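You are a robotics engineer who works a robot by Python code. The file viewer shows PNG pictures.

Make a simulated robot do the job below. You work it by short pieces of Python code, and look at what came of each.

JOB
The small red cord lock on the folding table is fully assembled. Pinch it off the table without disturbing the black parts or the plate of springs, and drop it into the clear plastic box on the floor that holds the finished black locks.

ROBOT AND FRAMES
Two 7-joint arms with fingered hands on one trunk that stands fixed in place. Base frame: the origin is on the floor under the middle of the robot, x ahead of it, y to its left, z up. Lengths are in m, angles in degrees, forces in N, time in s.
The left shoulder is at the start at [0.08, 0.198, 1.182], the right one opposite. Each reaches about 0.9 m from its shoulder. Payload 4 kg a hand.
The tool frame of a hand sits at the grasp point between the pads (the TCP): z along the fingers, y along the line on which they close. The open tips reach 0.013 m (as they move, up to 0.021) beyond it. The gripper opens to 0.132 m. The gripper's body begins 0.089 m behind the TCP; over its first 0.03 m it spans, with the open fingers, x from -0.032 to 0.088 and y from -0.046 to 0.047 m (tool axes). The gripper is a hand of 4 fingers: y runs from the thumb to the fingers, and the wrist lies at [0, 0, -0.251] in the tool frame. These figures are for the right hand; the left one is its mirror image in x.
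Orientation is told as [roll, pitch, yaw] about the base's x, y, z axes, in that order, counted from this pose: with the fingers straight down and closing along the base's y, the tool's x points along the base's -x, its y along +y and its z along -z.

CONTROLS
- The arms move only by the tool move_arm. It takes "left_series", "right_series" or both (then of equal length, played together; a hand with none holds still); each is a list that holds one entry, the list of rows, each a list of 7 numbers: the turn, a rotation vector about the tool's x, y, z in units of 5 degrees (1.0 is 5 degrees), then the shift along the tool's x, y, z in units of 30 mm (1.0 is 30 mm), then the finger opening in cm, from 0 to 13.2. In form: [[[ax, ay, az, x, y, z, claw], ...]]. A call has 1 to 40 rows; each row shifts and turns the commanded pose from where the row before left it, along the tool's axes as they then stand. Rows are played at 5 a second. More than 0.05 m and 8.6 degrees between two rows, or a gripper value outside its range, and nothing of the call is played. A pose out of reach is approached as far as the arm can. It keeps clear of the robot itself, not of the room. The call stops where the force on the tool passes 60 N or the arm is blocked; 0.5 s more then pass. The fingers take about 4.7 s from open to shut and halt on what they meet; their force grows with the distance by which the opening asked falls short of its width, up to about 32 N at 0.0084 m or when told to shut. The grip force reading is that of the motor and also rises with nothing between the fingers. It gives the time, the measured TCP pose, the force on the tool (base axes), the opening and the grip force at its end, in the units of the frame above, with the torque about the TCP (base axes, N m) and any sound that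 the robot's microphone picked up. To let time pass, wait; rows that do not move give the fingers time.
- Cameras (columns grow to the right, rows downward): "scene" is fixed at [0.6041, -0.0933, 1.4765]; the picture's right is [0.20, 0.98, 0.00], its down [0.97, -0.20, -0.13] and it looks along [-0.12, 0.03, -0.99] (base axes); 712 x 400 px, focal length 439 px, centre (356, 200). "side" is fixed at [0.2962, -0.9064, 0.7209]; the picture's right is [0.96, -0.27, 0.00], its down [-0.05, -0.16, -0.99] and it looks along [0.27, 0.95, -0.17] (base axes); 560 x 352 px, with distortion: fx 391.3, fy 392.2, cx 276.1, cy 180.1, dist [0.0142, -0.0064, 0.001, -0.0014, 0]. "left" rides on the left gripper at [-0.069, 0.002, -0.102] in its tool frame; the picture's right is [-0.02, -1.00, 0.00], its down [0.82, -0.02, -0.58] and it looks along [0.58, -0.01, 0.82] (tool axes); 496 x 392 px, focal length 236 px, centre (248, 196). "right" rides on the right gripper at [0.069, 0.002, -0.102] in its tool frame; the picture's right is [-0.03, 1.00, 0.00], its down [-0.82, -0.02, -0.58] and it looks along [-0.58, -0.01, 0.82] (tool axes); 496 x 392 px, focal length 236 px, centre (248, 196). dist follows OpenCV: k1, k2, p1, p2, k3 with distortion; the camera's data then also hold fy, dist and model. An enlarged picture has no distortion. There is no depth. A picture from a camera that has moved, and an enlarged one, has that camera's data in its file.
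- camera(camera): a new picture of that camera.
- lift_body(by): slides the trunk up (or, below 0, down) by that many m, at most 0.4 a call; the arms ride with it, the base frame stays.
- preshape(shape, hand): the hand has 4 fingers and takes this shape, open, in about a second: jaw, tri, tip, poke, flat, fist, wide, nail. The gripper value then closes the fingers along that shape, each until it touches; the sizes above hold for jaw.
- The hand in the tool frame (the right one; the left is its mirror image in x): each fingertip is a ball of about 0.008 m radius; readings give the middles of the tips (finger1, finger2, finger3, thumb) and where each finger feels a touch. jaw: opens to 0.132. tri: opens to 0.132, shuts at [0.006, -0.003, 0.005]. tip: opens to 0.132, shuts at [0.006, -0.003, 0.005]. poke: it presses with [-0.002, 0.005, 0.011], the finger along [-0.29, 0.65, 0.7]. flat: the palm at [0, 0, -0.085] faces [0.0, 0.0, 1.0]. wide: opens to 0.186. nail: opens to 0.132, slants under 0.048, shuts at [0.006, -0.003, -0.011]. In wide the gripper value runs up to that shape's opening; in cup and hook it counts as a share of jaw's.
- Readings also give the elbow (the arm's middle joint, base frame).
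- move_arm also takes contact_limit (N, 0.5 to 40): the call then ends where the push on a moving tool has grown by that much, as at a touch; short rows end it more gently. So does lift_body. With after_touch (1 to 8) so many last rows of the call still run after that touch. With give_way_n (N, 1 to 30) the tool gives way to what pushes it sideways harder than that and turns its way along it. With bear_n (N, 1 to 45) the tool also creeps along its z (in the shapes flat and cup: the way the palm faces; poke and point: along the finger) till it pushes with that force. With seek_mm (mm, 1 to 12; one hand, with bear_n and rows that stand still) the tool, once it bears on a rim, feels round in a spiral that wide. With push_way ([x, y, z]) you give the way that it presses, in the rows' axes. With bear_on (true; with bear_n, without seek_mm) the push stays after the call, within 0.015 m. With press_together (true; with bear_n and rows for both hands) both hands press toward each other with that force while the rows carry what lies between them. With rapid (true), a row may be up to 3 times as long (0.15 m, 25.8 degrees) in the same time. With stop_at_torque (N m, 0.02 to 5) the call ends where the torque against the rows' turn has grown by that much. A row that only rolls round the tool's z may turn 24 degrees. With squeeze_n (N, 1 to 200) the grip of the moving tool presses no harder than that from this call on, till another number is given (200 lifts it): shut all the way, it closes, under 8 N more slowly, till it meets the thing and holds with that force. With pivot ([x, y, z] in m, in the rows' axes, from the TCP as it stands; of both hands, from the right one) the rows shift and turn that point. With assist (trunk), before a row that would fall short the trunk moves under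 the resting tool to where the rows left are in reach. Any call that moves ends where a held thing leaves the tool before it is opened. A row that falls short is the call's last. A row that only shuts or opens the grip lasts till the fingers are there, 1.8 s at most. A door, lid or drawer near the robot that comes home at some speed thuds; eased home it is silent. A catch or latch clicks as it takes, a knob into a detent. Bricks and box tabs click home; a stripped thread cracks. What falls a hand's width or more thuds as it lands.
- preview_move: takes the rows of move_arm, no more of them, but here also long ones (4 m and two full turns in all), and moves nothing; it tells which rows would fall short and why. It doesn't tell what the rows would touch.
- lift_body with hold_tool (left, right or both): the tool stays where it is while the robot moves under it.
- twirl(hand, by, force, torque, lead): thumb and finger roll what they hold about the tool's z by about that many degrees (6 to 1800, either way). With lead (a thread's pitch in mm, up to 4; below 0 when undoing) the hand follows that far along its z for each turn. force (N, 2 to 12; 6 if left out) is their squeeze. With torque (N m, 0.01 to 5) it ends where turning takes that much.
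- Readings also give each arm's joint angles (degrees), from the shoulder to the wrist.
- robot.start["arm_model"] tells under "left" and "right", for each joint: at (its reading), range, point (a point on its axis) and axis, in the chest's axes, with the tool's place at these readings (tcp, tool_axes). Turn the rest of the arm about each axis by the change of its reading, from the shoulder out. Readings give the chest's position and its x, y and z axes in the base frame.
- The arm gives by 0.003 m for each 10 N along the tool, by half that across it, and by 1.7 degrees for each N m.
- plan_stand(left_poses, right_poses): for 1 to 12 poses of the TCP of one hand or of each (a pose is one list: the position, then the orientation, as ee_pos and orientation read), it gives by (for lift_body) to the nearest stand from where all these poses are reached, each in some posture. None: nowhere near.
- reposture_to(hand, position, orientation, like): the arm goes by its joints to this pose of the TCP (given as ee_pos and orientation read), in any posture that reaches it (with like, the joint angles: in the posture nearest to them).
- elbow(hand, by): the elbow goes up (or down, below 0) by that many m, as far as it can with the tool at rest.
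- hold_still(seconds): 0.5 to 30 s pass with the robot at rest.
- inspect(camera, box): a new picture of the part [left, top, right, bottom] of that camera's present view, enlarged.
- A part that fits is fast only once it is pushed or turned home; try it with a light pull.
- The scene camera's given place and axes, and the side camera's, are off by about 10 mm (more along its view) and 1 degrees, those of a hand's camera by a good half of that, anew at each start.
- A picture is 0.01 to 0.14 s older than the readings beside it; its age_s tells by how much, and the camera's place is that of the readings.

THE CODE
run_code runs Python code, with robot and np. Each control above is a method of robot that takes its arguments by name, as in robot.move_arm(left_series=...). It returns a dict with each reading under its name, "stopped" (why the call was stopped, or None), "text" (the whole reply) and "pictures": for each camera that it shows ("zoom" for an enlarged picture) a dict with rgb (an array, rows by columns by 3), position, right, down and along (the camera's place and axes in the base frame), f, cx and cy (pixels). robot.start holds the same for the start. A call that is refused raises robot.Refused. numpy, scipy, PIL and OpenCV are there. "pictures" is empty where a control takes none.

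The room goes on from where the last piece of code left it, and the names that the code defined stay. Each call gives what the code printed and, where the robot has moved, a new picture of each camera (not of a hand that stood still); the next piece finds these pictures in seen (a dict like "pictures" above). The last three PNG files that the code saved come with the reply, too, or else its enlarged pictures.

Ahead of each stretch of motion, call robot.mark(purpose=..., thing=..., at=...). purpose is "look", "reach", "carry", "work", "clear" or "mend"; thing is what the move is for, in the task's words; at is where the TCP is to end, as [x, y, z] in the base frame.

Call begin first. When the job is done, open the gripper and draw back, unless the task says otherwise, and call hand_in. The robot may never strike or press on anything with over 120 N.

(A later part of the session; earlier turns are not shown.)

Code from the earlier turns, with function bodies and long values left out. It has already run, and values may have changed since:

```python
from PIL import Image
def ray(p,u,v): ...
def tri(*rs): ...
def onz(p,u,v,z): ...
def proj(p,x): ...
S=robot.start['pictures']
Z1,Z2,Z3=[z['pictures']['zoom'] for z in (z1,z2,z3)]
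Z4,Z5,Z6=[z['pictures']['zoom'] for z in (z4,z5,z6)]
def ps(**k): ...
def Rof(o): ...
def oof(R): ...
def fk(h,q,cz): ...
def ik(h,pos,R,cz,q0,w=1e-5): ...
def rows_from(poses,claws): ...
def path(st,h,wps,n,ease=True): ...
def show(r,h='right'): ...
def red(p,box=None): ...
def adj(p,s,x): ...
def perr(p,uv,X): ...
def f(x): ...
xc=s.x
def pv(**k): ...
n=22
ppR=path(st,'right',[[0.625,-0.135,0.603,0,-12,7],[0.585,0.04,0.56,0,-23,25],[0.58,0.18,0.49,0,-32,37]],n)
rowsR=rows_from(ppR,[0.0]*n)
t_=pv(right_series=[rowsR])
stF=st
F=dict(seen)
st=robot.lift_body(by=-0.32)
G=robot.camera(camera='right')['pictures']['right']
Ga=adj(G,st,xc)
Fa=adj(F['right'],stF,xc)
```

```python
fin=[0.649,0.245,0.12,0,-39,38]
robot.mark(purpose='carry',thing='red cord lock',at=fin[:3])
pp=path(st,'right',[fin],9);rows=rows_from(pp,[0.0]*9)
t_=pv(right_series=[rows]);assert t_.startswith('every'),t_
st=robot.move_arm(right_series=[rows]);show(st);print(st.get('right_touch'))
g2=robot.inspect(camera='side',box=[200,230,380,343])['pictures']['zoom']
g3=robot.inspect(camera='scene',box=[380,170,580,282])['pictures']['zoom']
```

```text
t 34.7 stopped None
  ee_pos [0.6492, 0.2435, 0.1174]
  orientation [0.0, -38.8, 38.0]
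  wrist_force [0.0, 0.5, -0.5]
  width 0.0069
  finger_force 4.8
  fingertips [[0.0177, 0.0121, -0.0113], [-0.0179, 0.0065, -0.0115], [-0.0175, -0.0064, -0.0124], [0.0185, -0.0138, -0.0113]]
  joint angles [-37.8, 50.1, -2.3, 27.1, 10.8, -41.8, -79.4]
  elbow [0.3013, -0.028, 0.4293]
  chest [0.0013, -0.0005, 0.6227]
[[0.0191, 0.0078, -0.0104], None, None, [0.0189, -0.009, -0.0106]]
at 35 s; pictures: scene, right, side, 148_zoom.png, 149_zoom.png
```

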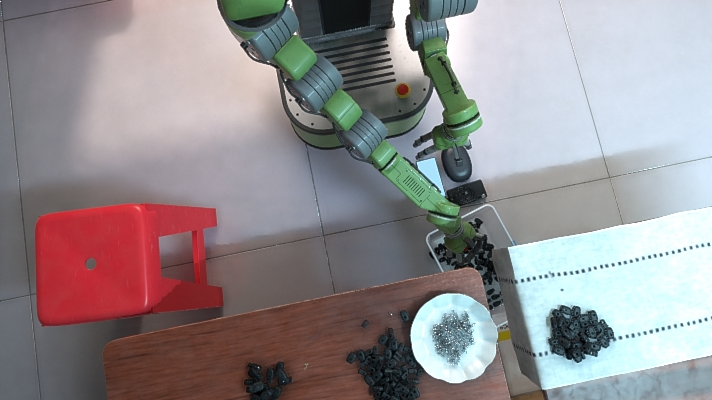

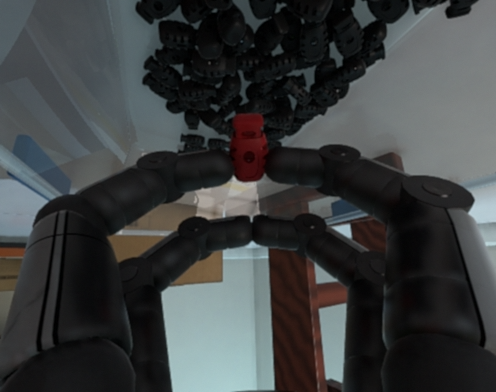

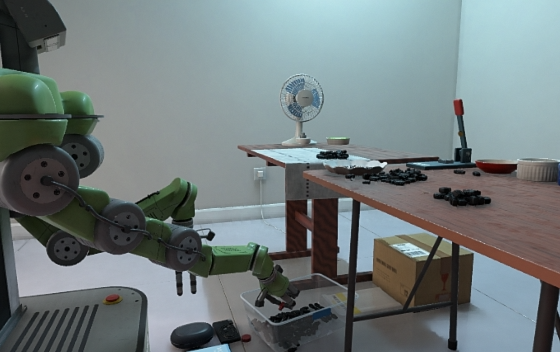

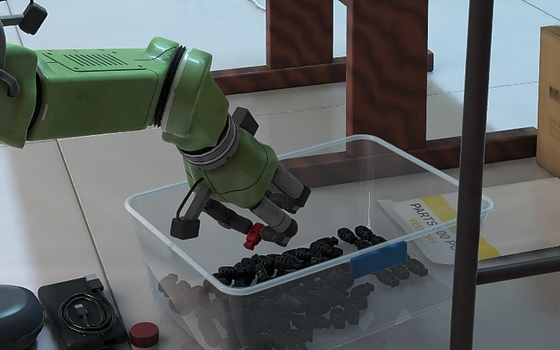

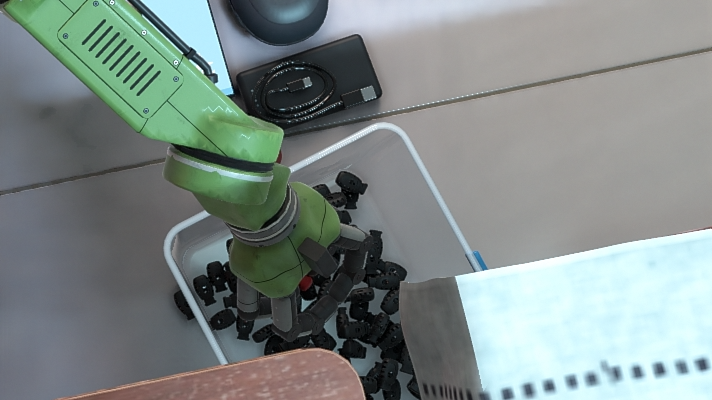

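```python
back=[0.575,0.18,0.21,0,-30,37]
robot.mark(purpose='clear',thing='red cord lock',at=back[:3])
st=robot.move_arm(right_series=[[[0,0,0,0,0,0,4.0]]*2]);show(st);print(st.get('right_touch'),[l for l in st['text'].split('\n') if 'sound' in l or 'heard' in l])
if st['right_width']>0.03:
    pp=path(st,'right',[back],9);rows=rows_from(pp,np.linspace(4,7,10)[1:])
    t_=pv(right_series=[rows]);assert t_.startswith('every'),t_
    st=robot.move_arm(right_series=[rows]);show(st)
h1=robot.inspect(camera='right',box=[150,0,370,174])['pictures']['zoom']
g2=robot.inspect(camera='side',box=[220,250,380,350])['pictures']['zoom']
g3=robot.inspect(camera='scene',box=[400,180,560,350])['pictures']['zoom']
```

```text
t 36.5 stopped None
  ee_pos [0.649, 0.2433, 0.1174]
  orientation [0.0, -38.8, 37.9]
  wrist_force [0.2, 0.2, -0.3]
  width 0.0369
  finger_force 0.0
  fingertips [[0.0182, 0.0278, -0.0108], [-0.0181, 0.0279, -0.0108], [-0.0184, -0.0281, -0.0112], [0.0185, -0.0282, -0.0101]]
  joint angles [-37.8, 50.0, -2.2, 27.3, 10.9, -41.9, -79.3]
  elbow [0.2988, -0.0304, 0.4267]
  chest [0.0013, -0.0006, 0.6228]
None []
t 38.7 stopped None
  ee_pos [0.5745, 0.1792, 0.2121]
  orientation [-0.3, -30.5, 37.1]
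  wrist_force [-0.5, -0.5, 0.4]
  width 0.0703
  finger_force 0.0
  fingertips [[0.0181, 0.0433, 0.0043], [-0.018, 0.0435, 0.0035], [-0.0172, -0.0437, 0.0042], [0.0181, -0.0432, 0.0043]]
  joint angles [-37.6, 15.9, 30.0, 61.7, 26.8, -92.0, -62.1]
  elbow [0.2328, -0.0812, 0.3726]
  chest [0.0011, -0.0008, 0.6227]
at 39 s; pictures: scene, right, side, 154_zoom.png, 155_zoom.png, 156_zoom.png
```

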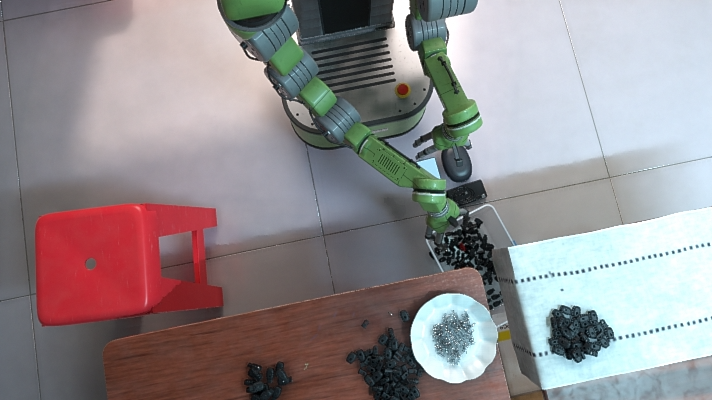

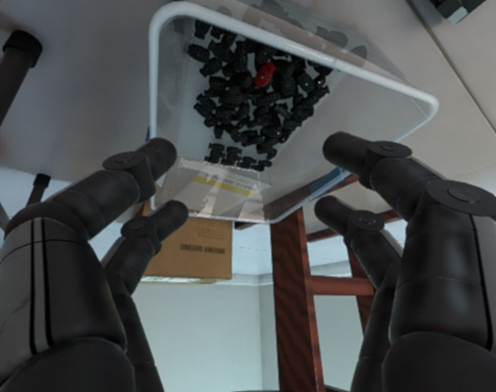

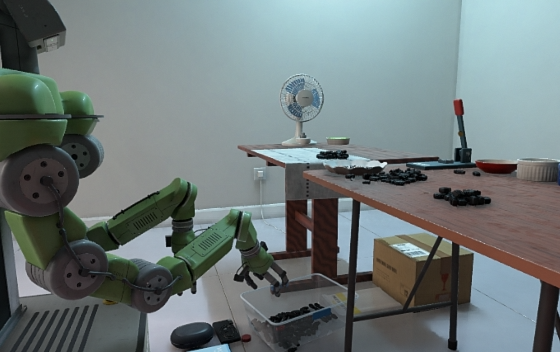

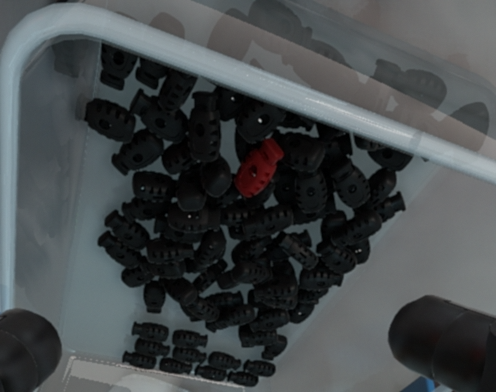

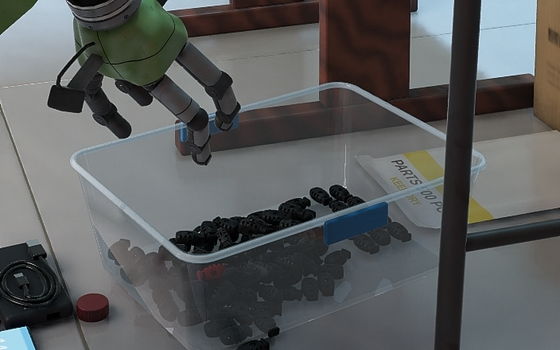

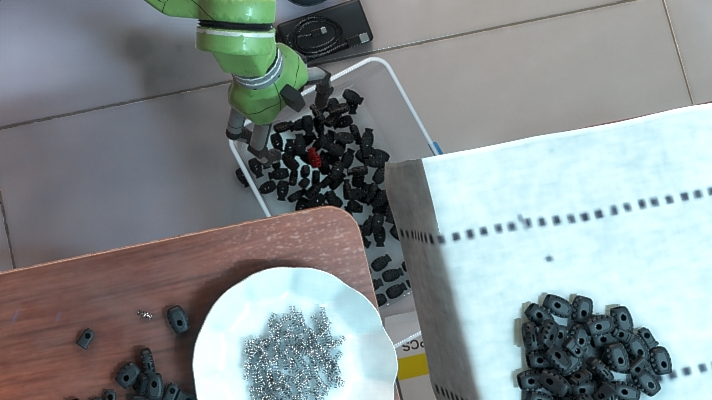

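```python
now=robot.camera(camera='scene')['pictures']['scene']['rgb']
a=S['scene']['rgb'][260:400,220:520];b=now[260:400,220:520]
Image.fromarray(np.vstack([a,b]).astype(np.uint8)).resize((900,840),Image.LANCZOS).save('cmp.png')
print(tri(ray(adj(h1,st,xc),258,168),ray(g3,314,157),ray(g2,210,271)))
```

```text
(array([0.6402, 0.256 , 0.0145]), [0.0044, 0.0038, 0.0037])
at 39 s; pictures: cmp.png
```

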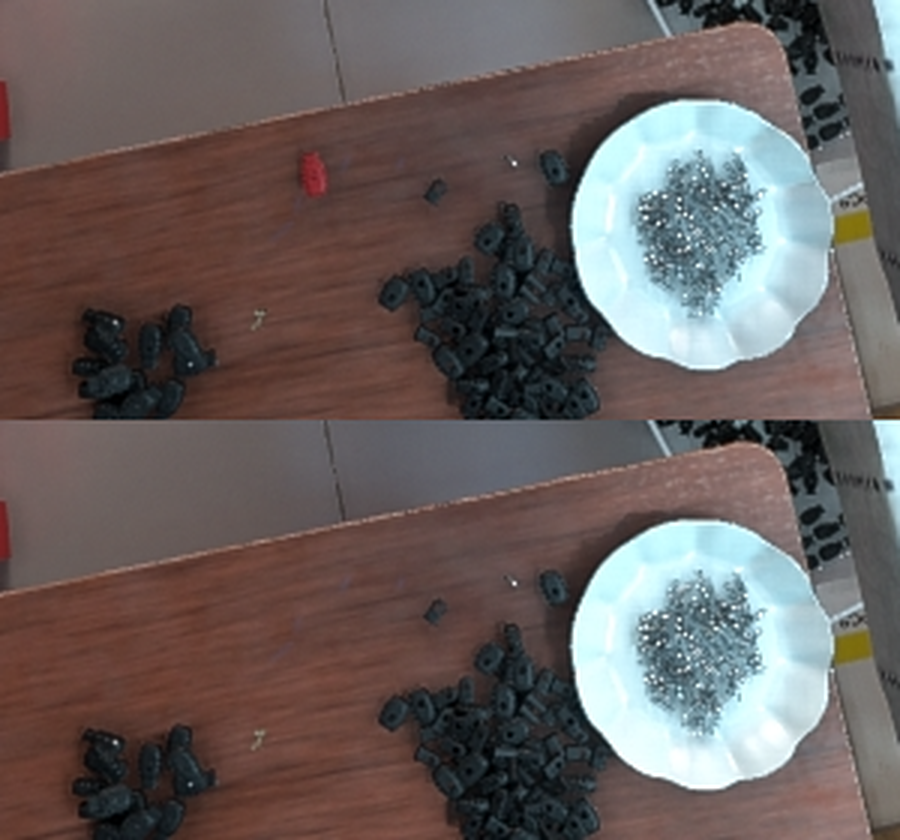

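Request:
hand_in()

```text
Handed in.
```

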